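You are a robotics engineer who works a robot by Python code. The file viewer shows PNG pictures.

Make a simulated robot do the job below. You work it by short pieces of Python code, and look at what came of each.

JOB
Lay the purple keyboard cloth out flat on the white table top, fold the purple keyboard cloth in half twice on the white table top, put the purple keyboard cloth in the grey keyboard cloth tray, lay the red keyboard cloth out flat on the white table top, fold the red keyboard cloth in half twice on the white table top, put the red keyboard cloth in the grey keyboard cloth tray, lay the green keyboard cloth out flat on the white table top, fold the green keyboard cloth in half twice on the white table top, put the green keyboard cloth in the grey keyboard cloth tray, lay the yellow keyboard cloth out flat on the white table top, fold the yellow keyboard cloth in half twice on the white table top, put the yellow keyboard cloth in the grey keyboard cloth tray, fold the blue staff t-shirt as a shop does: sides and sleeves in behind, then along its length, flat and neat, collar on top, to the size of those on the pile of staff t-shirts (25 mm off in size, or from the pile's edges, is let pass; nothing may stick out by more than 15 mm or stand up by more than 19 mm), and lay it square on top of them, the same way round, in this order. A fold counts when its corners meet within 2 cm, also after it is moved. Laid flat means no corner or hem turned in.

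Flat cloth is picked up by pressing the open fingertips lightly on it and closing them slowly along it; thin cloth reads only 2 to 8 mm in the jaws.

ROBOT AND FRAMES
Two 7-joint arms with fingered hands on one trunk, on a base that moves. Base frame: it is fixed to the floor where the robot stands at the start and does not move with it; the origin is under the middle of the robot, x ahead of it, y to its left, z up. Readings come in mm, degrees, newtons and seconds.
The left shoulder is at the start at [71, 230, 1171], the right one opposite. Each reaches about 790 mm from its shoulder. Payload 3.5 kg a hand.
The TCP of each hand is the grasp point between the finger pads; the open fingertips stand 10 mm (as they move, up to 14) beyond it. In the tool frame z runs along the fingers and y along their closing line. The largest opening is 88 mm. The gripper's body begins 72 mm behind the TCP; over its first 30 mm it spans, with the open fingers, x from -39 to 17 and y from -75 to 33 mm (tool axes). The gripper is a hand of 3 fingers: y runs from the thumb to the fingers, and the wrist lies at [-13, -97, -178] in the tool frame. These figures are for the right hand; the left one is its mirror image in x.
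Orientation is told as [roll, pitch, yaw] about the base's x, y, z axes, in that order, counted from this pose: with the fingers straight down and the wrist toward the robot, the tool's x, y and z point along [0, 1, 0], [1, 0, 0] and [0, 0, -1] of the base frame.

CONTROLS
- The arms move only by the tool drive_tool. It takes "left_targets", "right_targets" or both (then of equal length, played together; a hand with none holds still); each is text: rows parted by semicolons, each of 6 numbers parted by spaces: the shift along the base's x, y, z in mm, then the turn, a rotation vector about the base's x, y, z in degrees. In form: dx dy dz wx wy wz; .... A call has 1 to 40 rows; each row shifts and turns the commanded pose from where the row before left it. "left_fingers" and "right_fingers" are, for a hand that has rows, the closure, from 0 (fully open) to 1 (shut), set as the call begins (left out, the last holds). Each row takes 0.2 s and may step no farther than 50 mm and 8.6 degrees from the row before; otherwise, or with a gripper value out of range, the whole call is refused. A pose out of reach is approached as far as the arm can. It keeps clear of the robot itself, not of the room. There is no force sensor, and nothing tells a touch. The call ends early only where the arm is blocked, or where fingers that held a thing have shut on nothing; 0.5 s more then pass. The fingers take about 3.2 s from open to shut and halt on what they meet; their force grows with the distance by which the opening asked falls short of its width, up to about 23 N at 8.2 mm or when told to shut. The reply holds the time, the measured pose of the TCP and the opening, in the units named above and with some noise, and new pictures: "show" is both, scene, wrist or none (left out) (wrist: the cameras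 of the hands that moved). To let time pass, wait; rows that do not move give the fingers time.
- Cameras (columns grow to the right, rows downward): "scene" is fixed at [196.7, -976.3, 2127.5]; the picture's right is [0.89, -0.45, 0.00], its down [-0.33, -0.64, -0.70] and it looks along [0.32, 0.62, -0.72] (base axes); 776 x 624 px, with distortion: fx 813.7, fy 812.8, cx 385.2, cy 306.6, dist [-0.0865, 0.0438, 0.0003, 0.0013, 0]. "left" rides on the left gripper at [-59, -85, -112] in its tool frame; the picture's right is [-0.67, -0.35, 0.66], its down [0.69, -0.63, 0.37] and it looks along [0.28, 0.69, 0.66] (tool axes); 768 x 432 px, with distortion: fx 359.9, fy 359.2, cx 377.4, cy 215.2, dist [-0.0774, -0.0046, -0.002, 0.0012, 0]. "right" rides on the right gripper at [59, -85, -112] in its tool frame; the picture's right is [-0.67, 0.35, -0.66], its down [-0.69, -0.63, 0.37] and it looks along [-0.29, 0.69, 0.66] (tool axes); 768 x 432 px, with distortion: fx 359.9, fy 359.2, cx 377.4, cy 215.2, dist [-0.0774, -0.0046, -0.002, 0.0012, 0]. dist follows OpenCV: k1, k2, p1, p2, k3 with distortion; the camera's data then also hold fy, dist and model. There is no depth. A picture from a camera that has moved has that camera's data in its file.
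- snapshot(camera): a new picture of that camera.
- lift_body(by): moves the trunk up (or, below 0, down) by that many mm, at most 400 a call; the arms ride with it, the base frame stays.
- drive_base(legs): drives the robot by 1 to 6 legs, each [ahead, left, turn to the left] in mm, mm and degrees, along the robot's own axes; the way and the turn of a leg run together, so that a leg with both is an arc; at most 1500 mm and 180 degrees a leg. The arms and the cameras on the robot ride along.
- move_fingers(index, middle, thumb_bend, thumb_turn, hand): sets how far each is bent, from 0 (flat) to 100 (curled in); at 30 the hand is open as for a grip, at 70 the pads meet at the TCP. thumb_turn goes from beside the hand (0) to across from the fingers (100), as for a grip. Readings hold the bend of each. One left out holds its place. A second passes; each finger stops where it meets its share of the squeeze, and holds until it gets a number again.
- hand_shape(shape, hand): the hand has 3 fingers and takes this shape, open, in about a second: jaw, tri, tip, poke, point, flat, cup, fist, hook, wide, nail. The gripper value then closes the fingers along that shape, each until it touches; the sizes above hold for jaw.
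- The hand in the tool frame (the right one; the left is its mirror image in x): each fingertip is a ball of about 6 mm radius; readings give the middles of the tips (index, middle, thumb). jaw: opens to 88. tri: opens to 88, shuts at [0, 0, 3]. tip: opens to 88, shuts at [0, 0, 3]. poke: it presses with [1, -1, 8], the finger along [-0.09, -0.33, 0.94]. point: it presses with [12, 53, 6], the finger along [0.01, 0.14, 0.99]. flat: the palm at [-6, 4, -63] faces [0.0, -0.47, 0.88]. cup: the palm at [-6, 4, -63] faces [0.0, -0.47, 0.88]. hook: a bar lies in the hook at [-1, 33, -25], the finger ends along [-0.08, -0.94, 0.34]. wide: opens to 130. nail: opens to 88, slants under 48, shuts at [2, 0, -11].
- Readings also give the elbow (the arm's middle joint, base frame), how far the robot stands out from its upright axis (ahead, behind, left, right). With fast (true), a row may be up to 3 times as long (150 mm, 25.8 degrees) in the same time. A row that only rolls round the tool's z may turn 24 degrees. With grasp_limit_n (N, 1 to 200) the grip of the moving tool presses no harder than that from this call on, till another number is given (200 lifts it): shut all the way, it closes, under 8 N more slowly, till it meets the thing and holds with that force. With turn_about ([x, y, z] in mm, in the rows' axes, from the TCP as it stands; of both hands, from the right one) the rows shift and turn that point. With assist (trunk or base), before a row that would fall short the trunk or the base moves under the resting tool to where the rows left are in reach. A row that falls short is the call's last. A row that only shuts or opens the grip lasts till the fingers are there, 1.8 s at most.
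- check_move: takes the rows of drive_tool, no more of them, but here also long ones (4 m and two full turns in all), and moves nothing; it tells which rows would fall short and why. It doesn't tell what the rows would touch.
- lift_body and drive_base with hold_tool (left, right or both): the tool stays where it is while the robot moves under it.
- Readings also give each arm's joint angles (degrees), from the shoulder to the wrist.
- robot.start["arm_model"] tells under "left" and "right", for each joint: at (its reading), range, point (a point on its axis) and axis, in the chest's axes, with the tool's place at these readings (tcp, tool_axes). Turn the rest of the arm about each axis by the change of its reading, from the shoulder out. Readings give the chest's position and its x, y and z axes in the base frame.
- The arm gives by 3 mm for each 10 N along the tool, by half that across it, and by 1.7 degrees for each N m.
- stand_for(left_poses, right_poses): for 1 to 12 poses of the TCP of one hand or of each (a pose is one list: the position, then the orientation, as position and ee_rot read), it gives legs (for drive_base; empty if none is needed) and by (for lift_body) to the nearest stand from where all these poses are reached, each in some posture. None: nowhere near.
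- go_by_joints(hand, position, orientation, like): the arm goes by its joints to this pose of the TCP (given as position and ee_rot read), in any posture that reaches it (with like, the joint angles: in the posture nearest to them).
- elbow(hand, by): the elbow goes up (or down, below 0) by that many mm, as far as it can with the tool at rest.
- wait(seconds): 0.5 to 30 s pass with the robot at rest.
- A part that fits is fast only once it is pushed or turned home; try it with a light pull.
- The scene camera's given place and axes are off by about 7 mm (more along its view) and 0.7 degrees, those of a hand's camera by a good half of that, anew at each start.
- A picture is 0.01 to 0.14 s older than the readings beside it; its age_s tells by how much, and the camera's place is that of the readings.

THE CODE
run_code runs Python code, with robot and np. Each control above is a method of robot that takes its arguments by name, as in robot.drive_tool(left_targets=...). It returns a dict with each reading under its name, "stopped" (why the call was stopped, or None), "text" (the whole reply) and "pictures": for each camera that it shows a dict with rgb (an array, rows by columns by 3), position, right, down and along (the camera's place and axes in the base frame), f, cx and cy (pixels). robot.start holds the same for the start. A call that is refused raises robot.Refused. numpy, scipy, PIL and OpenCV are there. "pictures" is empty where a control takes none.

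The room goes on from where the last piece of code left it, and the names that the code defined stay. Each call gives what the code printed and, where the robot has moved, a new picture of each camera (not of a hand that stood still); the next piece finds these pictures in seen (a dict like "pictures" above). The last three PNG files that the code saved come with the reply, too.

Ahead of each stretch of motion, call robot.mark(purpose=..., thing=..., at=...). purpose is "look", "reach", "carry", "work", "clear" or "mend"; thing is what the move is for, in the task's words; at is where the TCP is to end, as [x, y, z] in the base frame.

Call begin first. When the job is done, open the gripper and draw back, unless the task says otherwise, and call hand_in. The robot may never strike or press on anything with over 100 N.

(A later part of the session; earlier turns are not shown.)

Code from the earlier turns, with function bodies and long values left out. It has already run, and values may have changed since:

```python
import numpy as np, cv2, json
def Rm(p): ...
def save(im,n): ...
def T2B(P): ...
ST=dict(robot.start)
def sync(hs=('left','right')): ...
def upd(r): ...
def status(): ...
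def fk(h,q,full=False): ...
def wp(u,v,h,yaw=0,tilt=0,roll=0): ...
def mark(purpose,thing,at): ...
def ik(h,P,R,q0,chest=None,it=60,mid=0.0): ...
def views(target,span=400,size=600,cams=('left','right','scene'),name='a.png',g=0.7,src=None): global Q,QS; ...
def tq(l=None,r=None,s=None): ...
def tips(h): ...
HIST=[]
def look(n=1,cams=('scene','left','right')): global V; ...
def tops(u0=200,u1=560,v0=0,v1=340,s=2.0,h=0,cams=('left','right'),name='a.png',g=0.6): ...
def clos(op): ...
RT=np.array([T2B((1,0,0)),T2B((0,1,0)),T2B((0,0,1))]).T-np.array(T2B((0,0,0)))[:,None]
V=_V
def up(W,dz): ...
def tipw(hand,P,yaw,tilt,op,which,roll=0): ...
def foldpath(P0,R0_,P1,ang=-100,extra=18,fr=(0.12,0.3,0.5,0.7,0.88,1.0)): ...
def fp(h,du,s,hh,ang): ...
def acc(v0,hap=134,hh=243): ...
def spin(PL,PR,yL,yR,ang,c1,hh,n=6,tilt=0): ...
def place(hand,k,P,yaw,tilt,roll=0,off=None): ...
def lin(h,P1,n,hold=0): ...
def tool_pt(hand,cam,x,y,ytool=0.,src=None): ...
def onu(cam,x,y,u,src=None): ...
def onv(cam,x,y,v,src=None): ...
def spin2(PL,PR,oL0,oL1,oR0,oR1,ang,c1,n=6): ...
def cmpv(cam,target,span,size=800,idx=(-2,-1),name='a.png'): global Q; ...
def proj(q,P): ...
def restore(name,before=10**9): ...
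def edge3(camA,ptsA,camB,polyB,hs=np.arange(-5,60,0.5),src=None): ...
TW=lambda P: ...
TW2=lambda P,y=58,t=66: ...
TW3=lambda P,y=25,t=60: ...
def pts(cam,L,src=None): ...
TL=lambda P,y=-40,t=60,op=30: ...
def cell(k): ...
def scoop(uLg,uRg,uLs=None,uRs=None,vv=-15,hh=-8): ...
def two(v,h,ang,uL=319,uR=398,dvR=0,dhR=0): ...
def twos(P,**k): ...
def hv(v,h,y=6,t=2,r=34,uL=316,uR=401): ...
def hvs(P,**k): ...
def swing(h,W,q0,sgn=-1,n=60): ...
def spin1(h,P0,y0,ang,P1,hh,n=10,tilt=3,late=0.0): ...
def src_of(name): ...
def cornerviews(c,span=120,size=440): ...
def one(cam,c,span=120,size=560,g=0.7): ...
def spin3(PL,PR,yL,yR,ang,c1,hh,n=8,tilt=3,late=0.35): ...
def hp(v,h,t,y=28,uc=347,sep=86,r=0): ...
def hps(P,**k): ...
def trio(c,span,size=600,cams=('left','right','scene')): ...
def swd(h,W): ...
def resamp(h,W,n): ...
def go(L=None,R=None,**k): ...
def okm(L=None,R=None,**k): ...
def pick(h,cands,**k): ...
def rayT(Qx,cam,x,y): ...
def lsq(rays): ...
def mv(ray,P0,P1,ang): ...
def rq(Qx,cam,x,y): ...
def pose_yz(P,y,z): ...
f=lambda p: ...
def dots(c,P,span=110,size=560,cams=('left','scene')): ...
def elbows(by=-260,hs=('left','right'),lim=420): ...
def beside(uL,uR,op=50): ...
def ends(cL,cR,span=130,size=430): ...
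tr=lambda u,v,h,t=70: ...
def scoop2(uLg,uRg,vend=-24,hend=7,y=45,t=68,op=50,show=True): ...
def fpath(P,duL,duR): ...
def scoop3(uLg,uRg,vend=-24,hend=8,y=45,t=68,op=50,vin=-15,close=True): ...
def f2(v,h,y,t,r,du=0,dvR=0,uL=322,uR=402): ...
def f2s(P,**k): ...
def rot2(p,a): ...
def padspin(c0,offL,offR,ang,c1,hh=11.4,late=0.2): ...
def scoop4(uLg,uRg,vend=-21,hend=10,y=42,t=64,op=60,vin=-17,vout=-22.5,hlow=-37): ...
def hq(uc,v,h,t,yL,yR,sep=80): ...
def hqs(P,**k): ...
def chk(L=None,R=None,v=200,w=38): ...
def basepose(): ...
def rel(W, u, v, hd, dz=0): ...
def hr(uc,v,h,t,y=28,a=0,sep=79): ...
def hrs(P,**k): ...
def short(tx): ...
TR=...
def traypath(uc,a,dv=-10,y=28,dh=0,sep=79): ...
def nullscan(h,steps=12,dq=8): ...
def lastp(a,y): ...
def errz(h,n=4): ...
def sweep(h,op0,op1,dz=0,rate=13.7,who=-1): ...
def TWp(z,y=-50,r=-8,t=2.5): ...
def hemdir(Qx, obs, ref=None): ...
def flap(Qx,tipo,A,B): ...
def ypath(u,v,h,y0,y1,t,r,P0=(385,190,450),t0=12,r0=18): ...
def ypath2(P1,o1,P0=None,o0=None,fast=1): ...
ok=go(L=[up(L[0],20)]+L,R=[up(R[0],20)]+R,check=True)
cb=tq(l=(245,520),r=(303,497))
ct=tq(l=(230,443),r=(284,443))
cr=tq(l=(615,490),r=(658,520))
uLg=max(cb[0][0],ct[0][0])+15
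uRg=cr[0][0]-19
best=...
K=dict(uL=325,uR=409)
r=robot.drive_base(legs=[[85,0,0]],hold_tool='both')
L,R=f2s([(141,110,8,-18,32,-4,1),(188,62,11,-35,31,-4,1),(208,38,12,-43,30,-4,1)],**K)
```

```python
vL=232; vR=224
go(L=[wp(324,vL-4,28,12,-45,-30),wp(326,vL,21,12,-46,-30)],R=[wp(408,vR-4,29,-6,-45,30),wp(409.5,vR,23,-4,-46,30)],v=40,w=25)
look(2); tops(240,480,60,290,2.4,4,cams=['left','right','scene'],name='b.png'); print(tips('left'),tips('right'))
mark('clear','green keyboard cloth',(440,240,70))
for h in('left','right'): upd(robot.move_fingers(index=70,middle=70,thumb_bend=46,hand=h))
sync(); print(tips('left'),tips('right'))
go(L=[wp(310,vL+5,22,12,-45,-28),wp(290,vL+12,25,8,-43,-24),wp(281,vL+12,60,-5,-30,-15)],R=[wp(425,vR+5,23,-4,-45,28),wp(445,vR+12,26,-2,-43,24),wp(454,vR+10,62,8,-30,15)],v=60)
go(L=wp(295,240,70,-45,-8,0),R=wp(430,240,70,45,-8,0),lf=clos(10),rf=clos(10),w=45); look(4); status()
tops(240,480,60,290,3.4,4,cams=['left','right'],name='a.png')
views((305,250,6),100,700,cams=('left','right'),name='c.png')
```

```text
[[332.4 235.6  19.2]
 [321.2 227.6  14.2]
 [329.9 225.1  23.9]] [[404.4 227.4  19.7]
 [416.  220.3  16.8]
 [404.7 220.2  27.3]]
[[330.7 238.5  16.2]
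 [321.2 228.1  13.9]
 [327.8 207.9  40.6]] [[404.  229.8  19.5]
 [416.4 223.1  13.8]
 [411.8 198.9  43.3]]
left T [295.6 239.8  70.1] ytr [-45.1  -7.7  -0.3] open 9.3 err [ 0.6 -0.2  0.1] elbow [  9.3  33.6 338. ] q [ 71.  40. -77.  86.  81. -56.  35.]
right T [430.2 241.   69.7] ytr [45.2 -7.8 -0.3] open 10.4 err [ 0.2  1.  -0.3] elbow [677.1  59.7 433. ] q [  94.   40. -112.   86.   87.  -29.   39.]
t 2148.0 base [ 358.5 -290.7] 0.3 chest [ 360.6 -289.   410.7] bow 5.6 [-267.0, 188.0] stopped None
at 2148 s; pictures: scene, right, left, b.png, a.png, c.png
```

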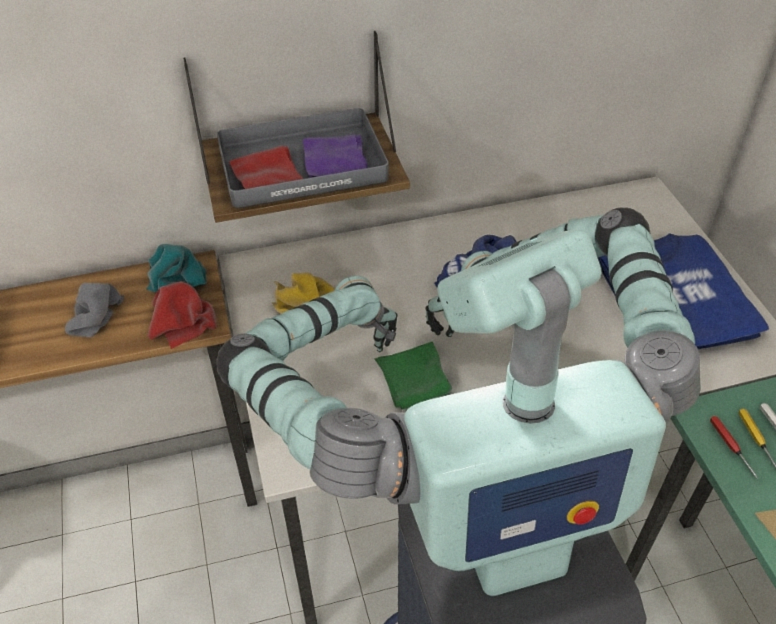

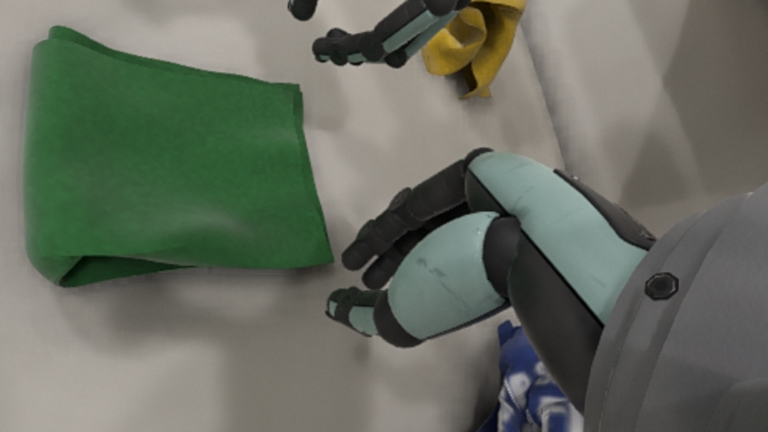

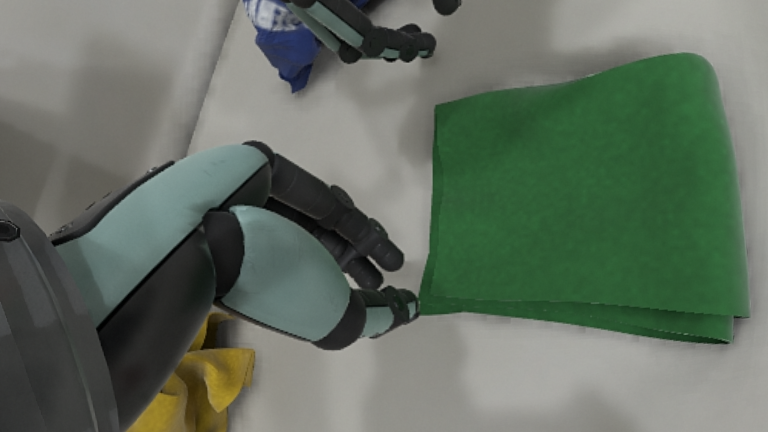

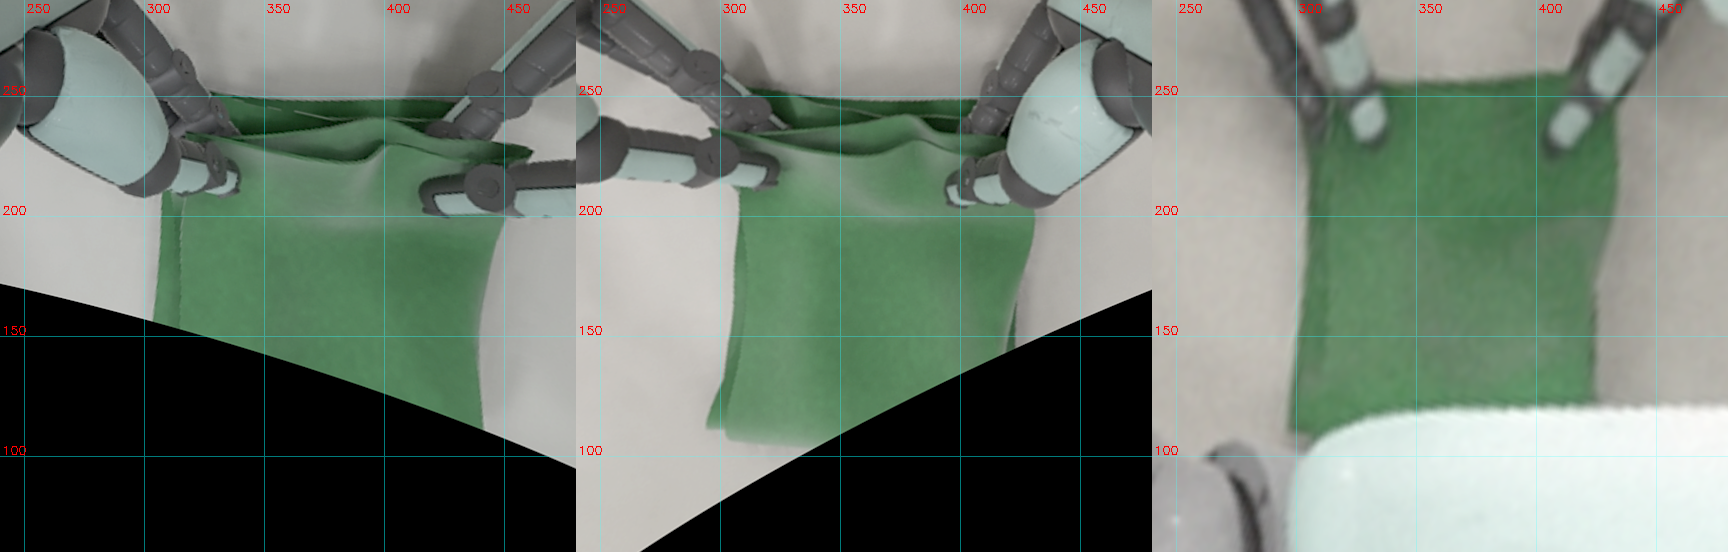

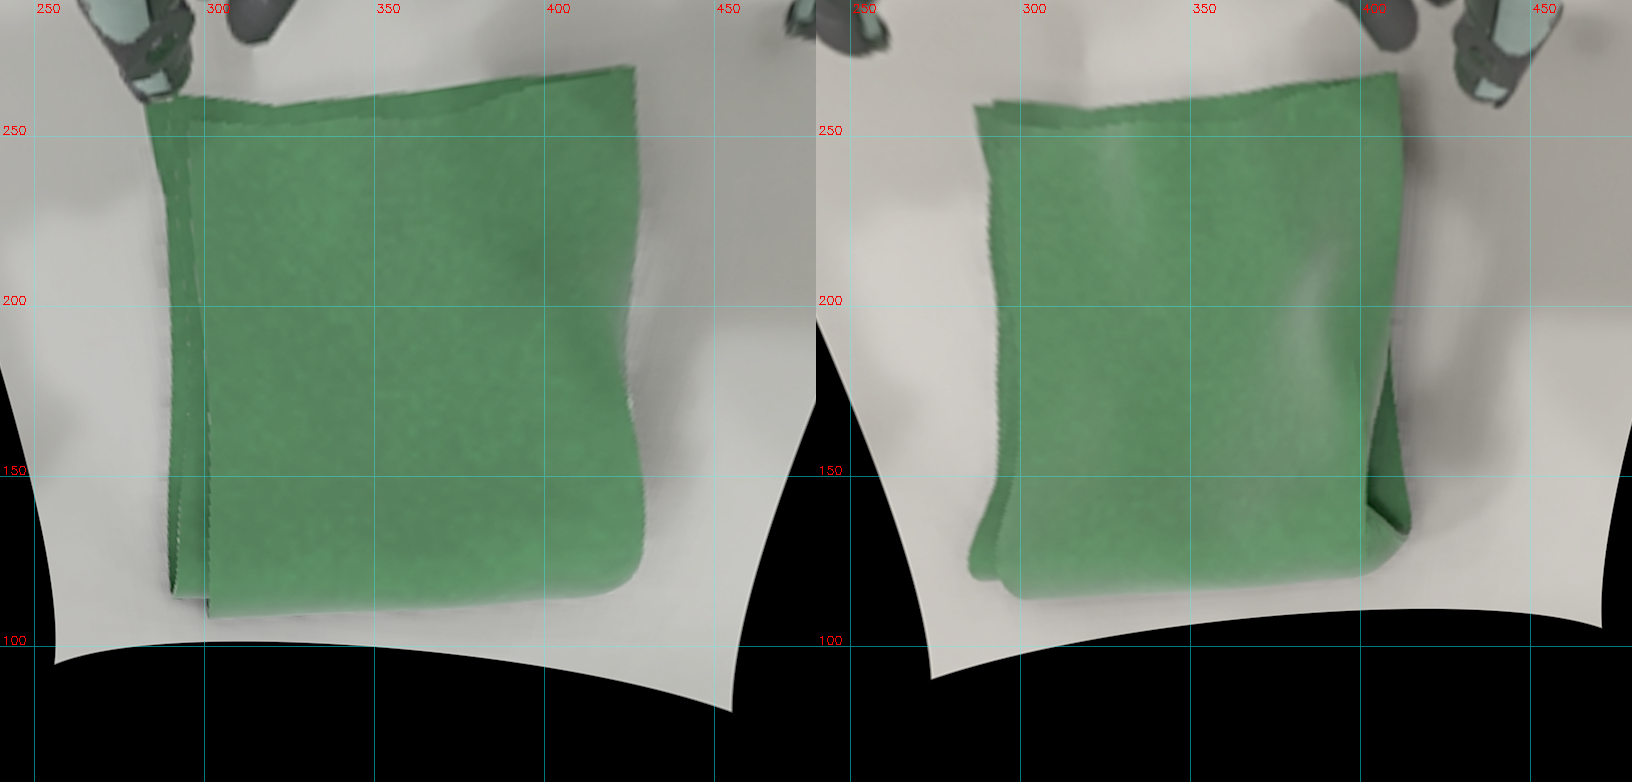

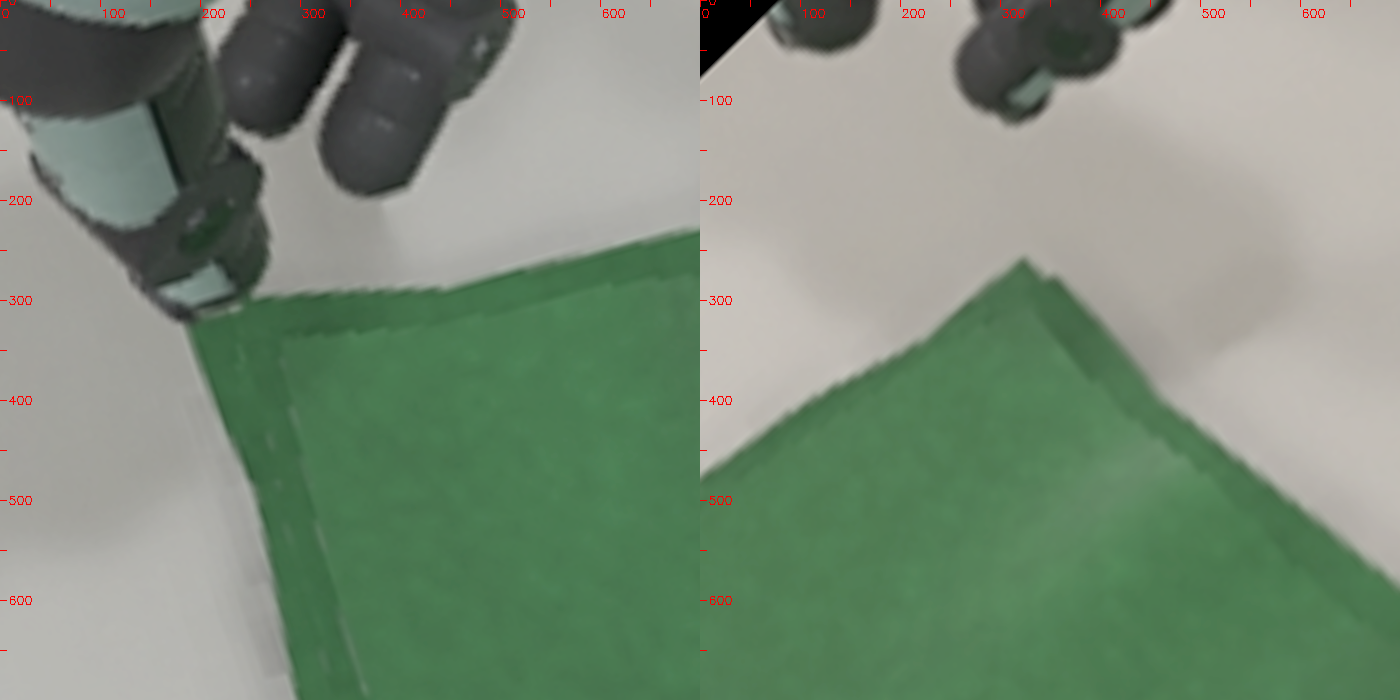

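```python
def thru(h,P,roll=0):
    cp,C=np.array(ST['chest position']),np.array(ST['chest axes']).T
    q=np.array(ST[h+'_joint angles'],float); yaw,tilt=(-30 if h=='left' else 30),30
    for i in range(6):
        W=wp(*P,yaw,tilt,roll); q,e=ik(h,W[0],W[1],q)
        p,Rt,ps,axs=fk(h,q,True); d=RT.T@(C@axs[4]); 
        if d[1]<0: d=-d
        yaw=np.degrees(np.arctan2(-d[0],d[1])); tilt=np.degrees(np.arctan2(np.hypot(d[0],d[1]),-d[2]))-37
    return yaw,tilt,q
upd(robot.wait(seconds=0.5)); sync()
mark('carry','green keyboard cloth',(385,150,11))
padspin((355,190),rot2((-26,27),3),rot2((26,-30),3),91,(358,125))
r=robot.drive_base(legs=[[-85,0,0]],hold_tool='both'); upd(r); sync()
c0=np.array([358,125.]); oL=np.array([-19,32.]); oR=np.array([31,-28.]); d=oR-oL; ph=np.degrees(np.arctan2(d[1],d[0]))
go(L=wp(*(c0+oL),45,ph-46,3,0),R=wp(*(c0+oR),45,ph+46,3,0),w=45); look(4); status()
tops(250,470,20,230,2.7,6,cams=['left','right','scene'],name='a.png')
```

```text
[11.5 10.9 10.8] [11.1  9.8 11.1]
left T [338.9 156.5  46. ] ytr [-96.4   3.2  -0.1] open 8.8 err [-0.1 -0.5  1. ] elbow [ 79.7 -58.9 275. ] q [ 63.  23. -55.  55. 118. -75. -49.]
right T [389.4  95.6  45.9] ytr [-4.1  2.7 -0.2] open 7.2 err [ 0.4 -1.4  0.9] elbow [617.3 -16.1 402. ] q [  92.   27. -112.  101.   60.  -80.  146.]
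t 2162.1 base [ 363.3 -378.5] 0.4 chest [ 360.8 -375.6  410. ] bow 5.7 [-267.0, 188.0] stopped None
at 2162 s; pictures: scene, right, left, a.png
```

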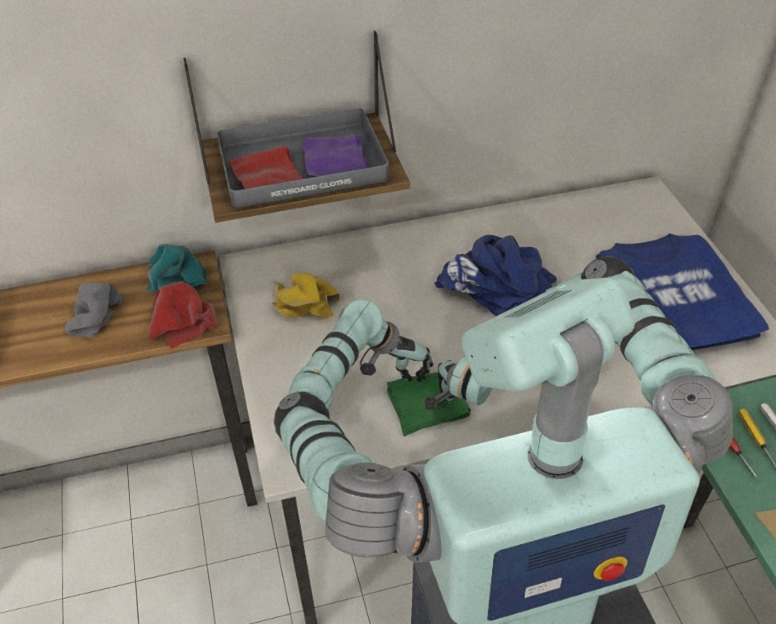

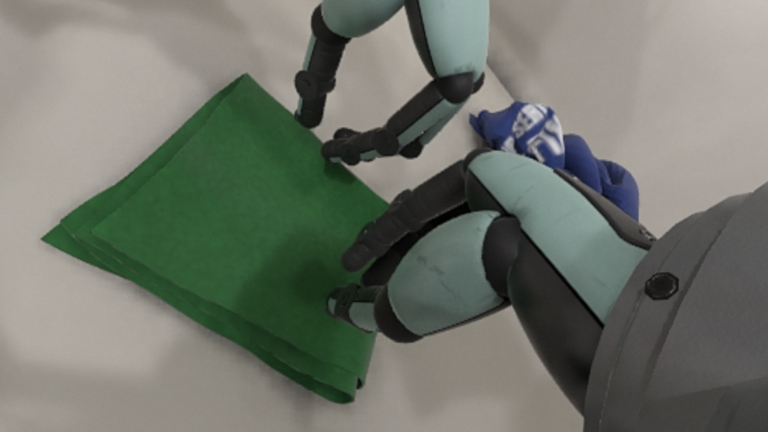

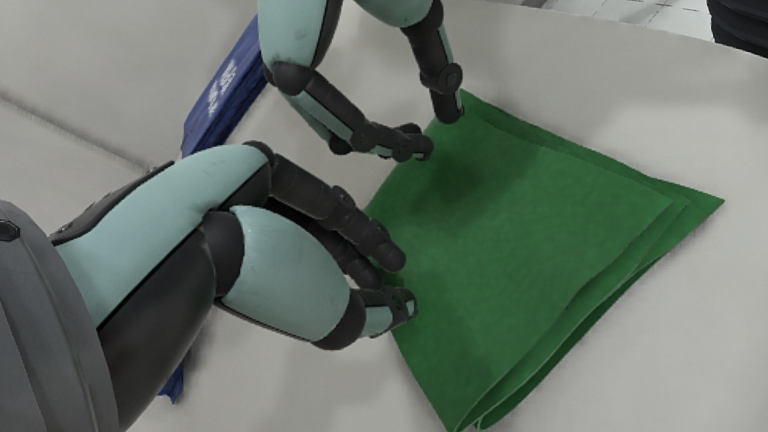

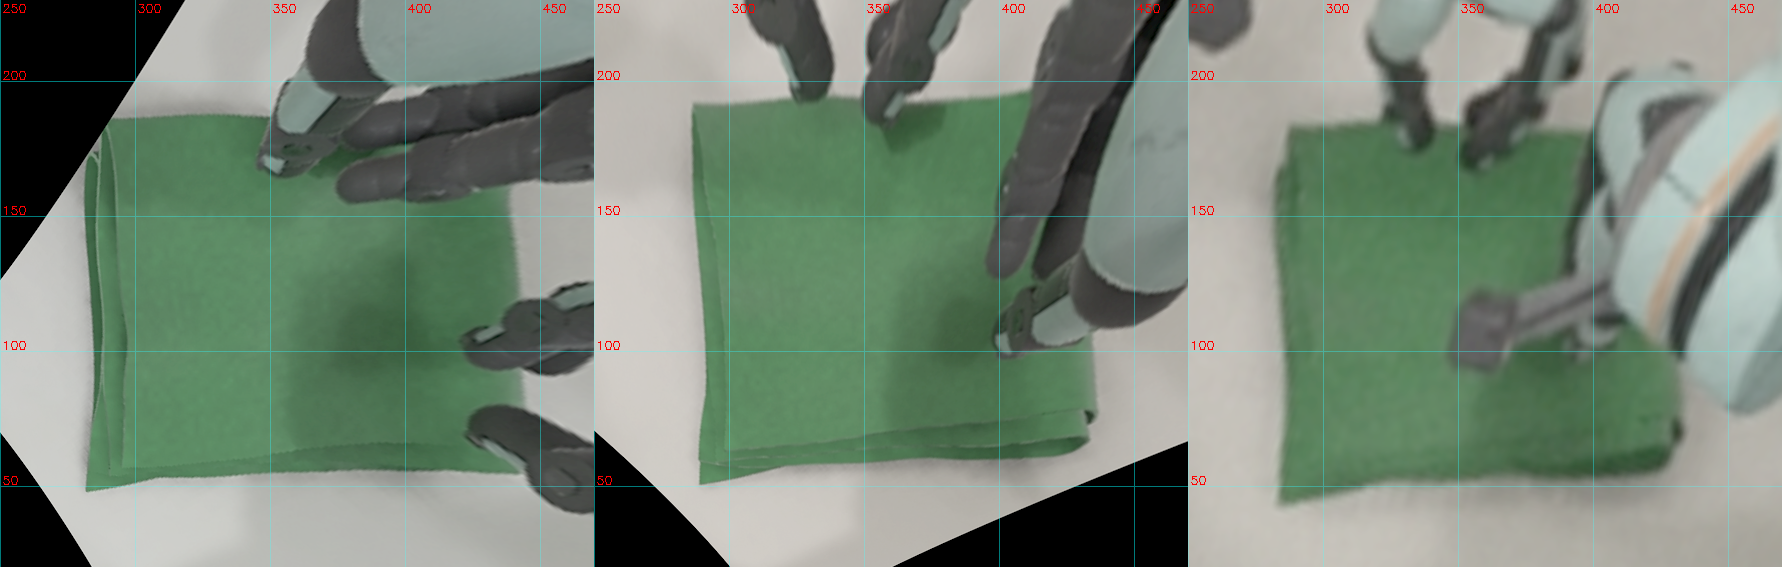

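```python
sync(); c0=np.array([358,120.]); PL=np.array([317,150.]); PR=np.array([370,90.]); d=PR-PL; ph=np.degrees(np.arctan2(d[1],d[0])); m=(PL+PR)/2-c0
L,R=spin3(PL,PR,ph-46,ph+46,92,c0+[0,-15]+rot2(m,92),11.4,late=0.0)
sh=T2B([40,-52,0])-T2B([0,0,0]); L2=(L[-1][0]+sh,L[-1][1]); R2=(R[-1][0]+sh,R[-1][1])
mark('carry','green keyboard cloth',R2)
if go(L=L+[L2],R=R+[R2],check=True):
    go(L=[up(L[0],25),up(L[0],9),L[0]],R=[up(R[0],25),up(R[0],9),R[0]],v=70,hold=1); print(tips('left')[:,2],tips('right')[:,2])
    go(L=L[1:],R=R[1:],v=100,w=32); go(L=L2,R=R2,v=90); print(tips('left'),tips('right'))
    go(L=[up(L2,9),up(L2,36)],R=[up(R2,9),up(R2,36)],v=70); elbows(by=-150,lim=235)
    look(3); tops(290,510,-50,160,2.7,6,cams=['left','right','scene'],name='b.png'); status()
```

```text
16 rows: every row is in reach
[10.8 10.9 10.3] [10.8 10.9 12. ]
[[374.8  21.5  11. ]
 [360.7  22.1  11.2]
 [367.5   1.3  10.5]] [[417.4  63.5  10.7]
 [417.   76.4  10.9]
 [436.7  68.2  11.3]]
[(np.float64(127.0), array([  24.,    7.,  -50.,  111.,   23., -113.,   90.])), (np.float64(284.0), array([  55.,   45.,  -65.,   92., -102.,   56.,  119.]))]
left T [370.1  11.   47.3] ytr [-2.6  2.7  0.3] open 8.4 err [0. 0. 0.] elbow [ 112.9 -222.6  127. ] q [  24.    7.  -50.  111.   23. -113.   90.]
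right T [429.1  66.9  47.7] ytr [89.4  3.3  0.4] open 8.6 err [0. 0. 0.] elbow [754.9 -97.7 284. ] q [  55.   45.  -65.   92. -102.   56.  119.]
t 2171.9 base [ 363.3 -378.5] 0.4 chest [ 361.8 -377.1  410.6] bow 5.6 [-267.0, 188.0] stopped None
at 2172 s; pictures: scene, right, left, b.png
```

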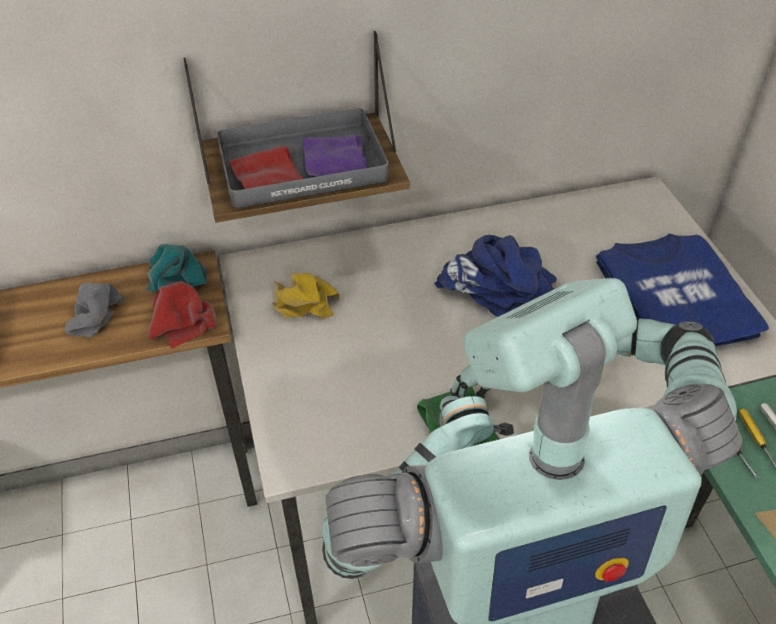

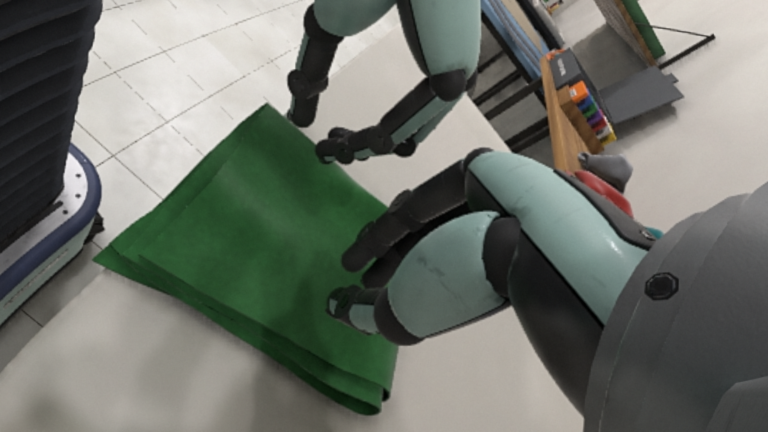

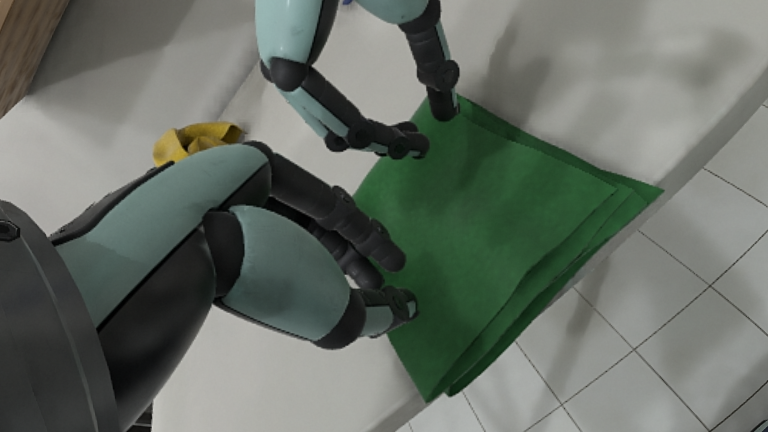

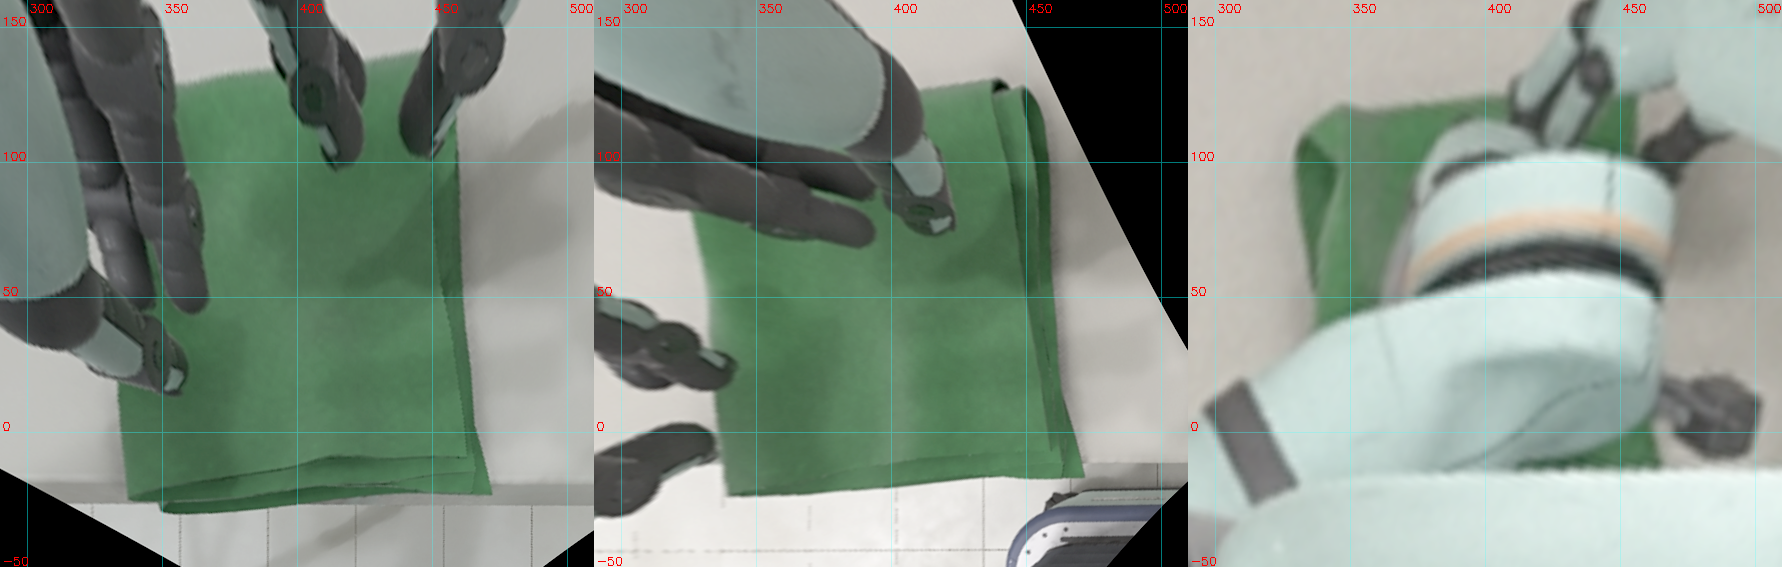

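```python
status()
for n in ['padspin','spin3','thru','scoop4','beside','hrs','hps','traypath']:
    try:
        print(src_of(n))
    except Exception as e:
        print(n,e)
```

```text
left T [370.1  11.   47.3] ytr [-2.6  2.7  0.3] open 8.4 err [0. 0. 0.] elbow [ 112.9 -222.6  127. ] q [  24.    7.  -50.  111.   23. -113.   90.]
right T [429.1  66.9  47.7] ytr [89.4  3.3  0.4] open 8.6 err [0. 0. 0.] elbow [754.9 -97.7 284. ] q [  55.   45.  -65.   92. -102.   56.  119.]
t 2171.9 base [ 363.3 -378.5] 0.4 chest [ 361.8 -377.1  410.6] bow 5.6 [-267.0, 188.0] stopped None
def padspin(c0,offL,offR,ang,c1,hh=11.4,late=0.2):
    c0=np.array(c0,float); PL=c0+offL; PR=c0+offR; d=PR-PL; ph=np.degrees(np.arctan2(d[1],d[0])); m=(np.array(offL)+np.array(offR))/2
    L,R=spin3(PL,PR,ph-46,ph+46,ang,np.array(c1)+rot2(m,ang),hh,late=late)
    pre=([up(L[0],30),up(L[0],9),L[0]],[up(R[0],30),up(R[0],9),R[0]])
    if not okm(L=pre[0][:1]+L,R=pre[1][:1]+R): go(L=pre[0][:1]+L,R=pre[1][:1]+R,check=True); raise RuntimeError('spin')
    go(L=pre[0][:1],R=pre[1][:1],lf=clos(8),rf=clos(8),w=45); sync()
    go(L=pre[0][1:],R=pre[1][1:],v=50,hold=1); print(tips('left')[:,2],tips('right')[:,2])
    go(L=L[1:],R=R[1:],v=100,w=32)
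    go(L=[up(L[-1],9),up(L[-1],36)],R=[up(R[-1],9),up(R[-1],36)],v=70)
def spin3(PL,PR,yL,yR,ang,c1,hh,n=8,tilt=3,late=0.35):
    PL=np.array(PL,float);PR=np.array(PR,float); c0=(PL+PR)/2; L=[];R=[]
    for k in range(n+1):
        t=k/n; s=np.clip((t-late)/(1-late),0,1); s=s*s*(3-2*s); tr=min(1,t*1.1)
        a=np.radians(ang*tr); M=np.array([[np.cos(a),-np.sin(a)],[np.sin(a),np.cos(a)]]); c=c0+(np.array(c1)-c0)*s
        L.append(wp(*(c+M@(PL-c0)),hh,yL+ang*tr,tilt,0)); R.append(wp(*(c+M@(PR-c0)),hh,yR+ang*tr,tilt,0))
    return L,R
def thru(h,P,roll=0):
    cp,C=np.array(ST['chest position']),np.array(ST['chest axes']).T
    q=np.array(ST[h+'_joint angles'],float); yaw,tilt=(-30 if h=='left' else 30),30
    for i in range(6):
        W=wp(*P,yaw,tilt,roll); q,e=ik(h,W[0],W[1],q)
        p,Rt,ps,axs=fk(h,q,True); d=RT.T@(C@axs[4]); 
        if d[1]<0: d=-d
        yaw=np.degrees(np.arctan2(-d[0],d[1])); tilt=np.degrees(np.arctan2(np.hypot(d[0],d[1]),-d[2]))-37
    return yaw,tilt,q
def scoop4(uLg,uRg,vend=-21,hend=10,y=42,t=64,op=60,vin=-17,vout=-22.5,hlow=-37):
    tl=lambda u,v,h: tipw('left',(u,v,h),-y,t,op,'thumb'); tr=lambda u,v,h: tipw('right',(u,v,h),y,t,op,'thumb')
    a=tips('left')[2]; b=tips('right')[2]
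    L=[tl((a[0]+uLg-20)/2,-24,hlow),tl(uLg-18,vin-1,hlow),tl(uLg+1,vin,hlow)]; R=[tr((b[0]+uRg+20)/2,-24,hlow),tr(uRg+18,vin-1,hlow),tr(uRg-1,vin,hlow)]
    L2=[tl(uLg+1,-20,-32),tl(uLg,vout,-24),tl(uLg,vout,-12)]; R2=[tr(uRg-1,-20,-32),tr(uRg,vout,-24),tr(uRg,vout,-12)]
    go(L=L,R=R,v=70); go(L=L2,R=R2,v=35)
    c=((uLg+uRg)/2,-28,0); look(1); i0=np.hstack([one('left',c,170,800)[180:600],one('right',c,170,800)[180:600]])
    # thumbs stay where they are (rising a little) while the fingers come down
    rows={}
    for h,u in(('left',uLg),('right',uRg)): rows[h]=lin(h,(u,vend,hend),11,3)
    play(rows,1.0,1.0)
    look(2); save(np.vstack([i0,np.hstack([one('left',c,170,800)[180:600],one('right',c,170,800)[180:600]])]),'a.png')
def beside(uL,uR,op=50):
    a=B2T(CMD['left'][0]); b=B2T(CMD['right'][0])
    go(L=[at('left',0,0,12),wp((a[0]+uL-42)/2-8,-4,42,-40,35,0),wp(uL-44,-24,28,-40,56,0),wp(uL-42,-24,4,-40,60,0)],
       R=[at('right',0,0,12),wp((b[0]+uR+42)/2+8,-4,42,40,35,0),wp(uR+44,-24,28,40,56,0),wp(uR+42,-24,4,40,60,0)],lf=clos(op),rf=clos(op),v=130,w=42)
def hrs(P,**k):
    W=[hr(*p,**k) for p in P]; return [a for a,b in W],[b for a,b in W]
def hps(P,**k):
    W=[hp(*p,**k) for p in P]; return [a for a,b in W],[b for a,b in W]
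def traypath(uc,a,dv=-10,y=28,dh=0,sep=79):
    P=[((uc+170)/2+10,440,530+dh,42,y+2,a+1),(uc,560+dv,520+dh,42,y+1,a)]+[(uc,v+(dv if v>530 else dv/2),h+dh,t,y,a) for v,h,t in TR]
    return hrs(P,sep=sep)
at 2172 s; pictures: none, as the robot has not moved
```

```python
look(2)
tops(280,540,-70,190,3.0,5,cams=['left','right'],name='a.png')
save(V['scene']['rgb'],'b.png')
for n in ['hr','hp','go','tops','okm','pick','chk','rel','short','lin','play']:
    try: print(src_of(n))
    except Exception as e: print(n,e)
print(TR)
```

```text
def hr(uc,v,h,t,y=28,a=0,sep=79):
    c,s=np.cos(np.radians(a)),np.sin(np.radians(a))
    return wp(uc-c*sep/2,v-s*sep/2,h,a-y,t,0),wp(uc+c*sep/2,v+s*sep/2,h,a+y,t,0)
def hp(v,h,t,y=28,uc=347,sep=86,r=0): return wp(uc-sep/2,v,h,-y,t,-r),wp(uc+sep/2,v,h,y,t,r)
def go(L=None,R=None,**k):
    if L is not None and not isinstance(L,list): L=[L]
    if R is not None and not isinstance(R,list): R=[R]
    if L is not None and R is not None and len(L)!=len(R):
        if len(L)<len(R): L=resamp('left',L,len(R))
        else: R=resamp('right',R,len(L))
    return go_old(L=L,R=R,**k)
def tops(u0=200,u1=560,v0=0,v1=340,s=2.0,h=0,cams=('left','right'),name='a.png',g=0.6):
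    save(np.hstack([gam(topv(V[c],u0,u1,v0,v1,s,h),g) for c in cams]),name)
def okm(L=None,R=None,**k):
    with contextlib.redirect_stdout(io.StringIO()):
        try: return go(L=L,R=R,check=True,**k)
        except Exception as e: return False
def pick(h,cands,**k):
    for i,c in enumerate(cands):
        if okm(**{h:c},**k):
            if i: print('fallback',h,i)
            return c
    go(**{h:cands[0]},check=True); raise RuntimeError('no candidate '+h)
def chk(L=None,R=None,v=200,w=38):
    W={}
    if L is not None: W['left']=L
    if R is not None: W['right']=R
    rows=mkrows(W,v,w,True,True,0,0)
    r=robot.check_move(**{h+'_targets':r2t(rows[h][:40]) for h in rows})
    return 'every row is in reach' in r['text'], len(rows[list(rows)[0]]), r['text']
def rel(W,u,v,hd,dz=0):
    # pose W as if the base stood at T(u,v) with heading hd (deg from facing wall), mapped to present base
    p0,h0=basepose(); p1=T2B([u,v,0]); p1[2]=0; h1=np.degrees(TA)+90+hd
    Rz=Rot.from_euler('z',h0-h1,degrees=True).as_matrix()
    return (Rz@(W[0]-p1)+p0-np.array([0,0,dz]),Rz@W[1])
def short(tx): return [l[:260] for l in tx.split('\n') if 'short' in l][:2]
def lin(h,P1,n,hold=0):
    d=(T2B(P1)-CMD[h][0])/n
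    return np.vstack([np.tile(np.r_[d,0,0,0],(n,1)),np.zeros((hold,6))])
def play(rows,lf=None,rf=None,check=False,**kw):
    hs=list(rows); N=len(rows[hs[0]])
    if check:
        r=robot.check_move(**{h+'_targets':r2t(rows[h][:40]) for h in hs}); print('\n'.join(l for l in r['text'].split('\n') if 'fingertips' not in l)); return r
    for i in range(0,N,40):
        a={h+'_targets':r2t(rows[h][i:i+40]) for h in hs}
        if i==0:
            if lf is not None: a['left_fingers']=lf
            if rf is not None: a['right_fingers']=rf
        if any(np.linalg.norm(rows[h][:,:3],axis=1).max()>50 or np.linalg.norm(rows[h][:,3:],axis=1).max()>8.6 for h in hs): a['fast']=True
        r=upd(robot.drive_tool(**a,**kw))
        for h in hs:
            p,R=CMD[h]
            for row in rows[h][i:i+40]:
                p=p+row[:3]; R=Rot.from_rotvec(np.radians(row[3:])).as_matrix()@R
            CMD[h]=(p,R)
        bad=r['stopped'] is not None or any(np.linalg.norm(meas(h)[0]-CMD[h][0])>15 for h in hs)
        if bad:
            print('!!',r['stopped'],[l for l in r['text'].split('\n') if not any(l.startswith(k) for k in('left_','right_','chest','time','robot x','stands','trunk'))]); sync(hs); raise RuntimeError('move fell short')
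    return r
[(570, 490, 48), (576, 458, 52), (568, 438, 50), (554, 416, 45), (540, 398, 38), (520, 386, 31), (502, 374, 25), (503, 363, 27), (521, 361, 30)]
at 2172 s; pictures: a.png, b.png
```

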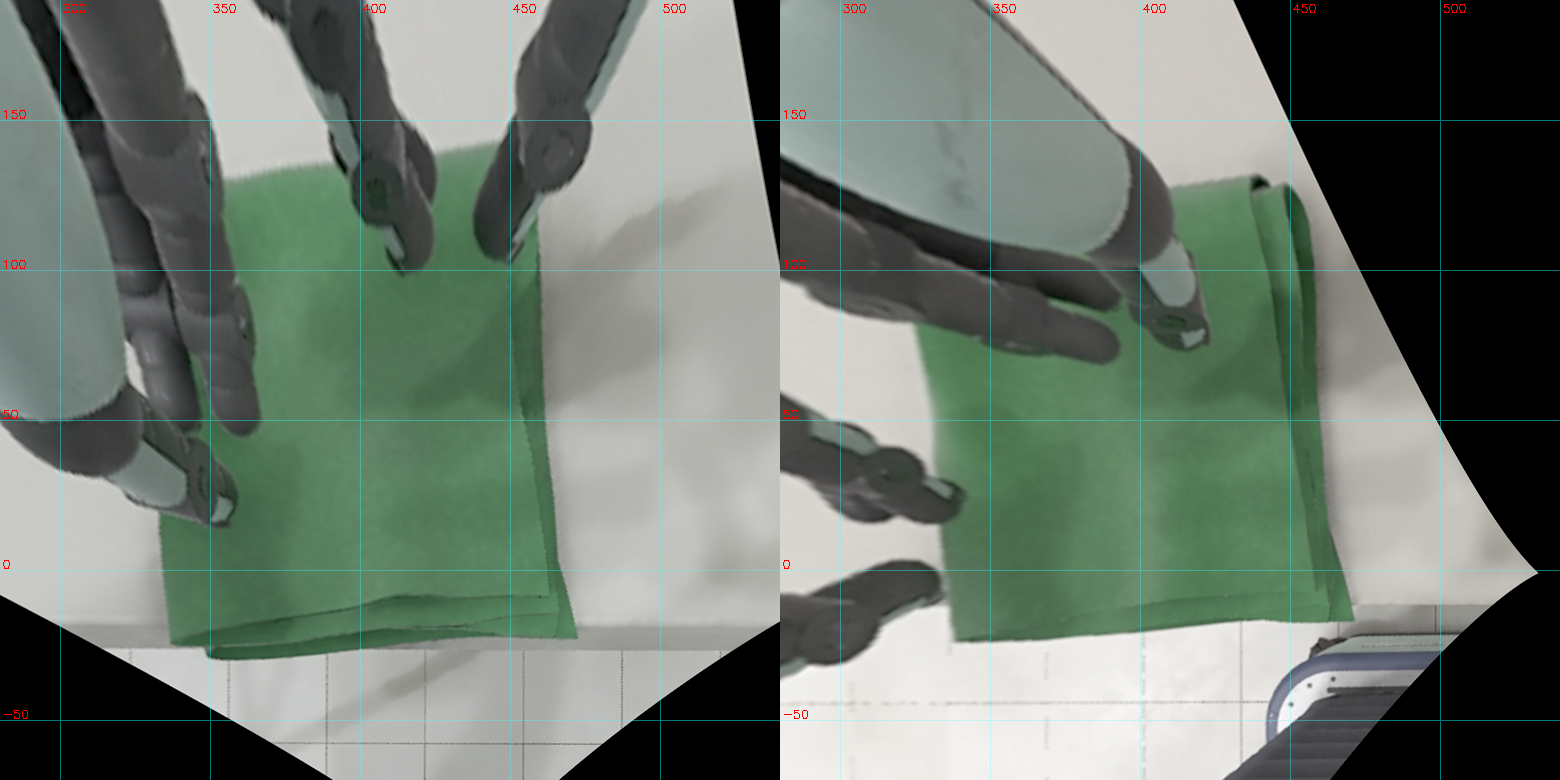

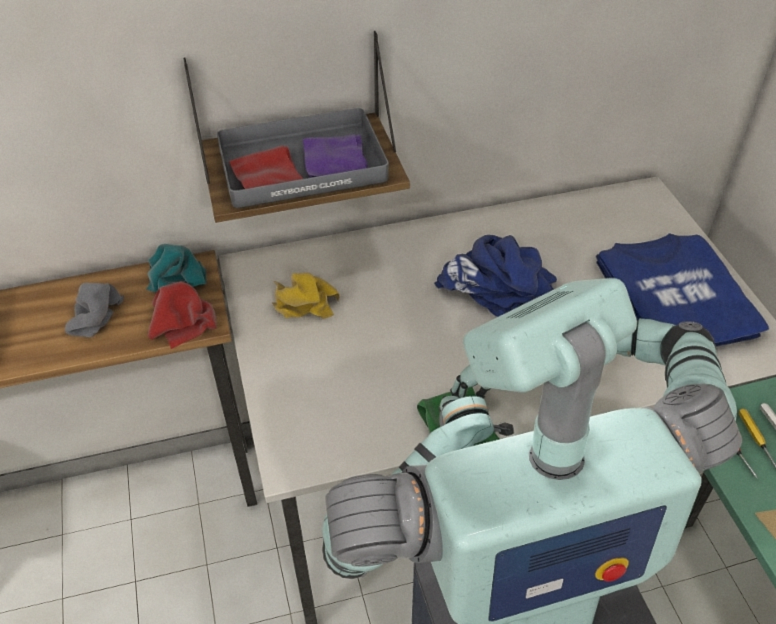

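```python
print(src_of('cell')); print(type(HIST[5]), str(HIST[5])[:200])
```

```text
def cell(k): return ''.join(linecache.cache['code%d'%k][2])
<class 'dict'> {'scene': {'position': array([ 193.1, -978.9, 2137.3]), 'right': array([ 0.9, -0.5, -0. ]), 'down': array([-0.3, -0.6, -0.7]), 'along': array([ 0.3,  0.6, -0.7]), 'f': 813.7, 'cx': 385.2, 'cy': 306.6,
at 2172 s; pictures: none, as the robot has not moved
```

```python
ks=[]
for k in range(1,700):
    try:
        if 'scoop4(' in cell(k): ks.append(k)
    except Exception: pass
print(ks)
k0=[k for k in ks if k<555][-1]
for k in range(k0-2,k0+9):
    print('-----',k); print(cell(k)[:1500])
```

```text
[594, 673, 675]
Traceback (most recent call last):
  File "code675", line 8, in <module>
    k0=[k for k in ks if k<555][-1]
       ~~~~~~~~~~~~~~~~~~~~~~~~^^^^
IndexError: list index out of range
at 2172 s; pictures: none, as the robot has not moved
```

```python
sync(); c0=np.array([402,52.]); PL=np.array([372,33.]); PR=np.array([427,72.])
d=PR-PL; m=(PL+PR)/2-c0
L,R=spin3(PL,PR,-3,85,-3,np.array([368,33.])+rot2(m,-3),11.4,n=3,late=0.0)
mark('carry','green keyboard cloth',R[-1])
pre=([up(L[0],28),up(L[0],9),L[0]],[up(R[0],28),up(R[0],9),R[0]])
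assert okm(L=pre[0]+L[1:],R=pre[1]+R[1:])
go(L=pre[0],R=pre[1],v=60,hold=1); print(tips('left')[:,2],tips('right')[:,2])
go(L=L[1:],R=R[1:],v=70); print(tips('left'),tips('right'))
go(L=[up(L[-1],9),up(L[-1],38)],R=[up(R[-1],9),up(R[-1],38)],v=70)
look(3); status(); tops(250,490,-70,150,3.0,5,cams=['left','right'],name='a.png')
for h,P in(('left',(265,-10,70)),('right',(470,-5,70))):
    print(h,thru(h,P))
```

```text
[10.1 10.1 10.7] [10.2 10.4 11.4]
[[344.   25.3  10. ]
 [330.   26.6   9.9]
 [337.2   6.1  11.2]] [[383.8  49.4  10.1]
 [385.   62.3  10.3]
 [403.3  51.   11.4]]
left T [336.5  16.3  49.5] ytr [-5.7  3.  -0.4] open 8.2 err [-0.6  0.7  0.1] elbow [  72.7 -220.8  132. ] q [  24.   15.  -49.  116.   28. -109.   86.]
right T [393.4  51.7  49. ] ytr [82.1  2.8 -0.4] open 7.7 err [-0.6  0.1 -0.4] elbow [743.3 -96.  274. ] q [  54.   42.  -66.   99. -117.   52.  142.]
t 2176.0 base [ 363.3 -378.5] 0.4 chest [ 361.4 -377.1  410.7] bow 5.6 [-267.0, 188.0] stopped None
left (np.float64(-45.2320124700076), np.float64(45.34564111356518), array([  2.1,  46.3, -37.8, 116.3, -54.6,   7.2,  82.8]))
right (np.float64(30.35760682207986), np.float64(49.326147565510226), array([ -18.2,   17.7,  -31.3,  115.6, -109. ,  -19.4,  121.9]))
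at 2176 s; pictures: scene, right, left, a.png
```

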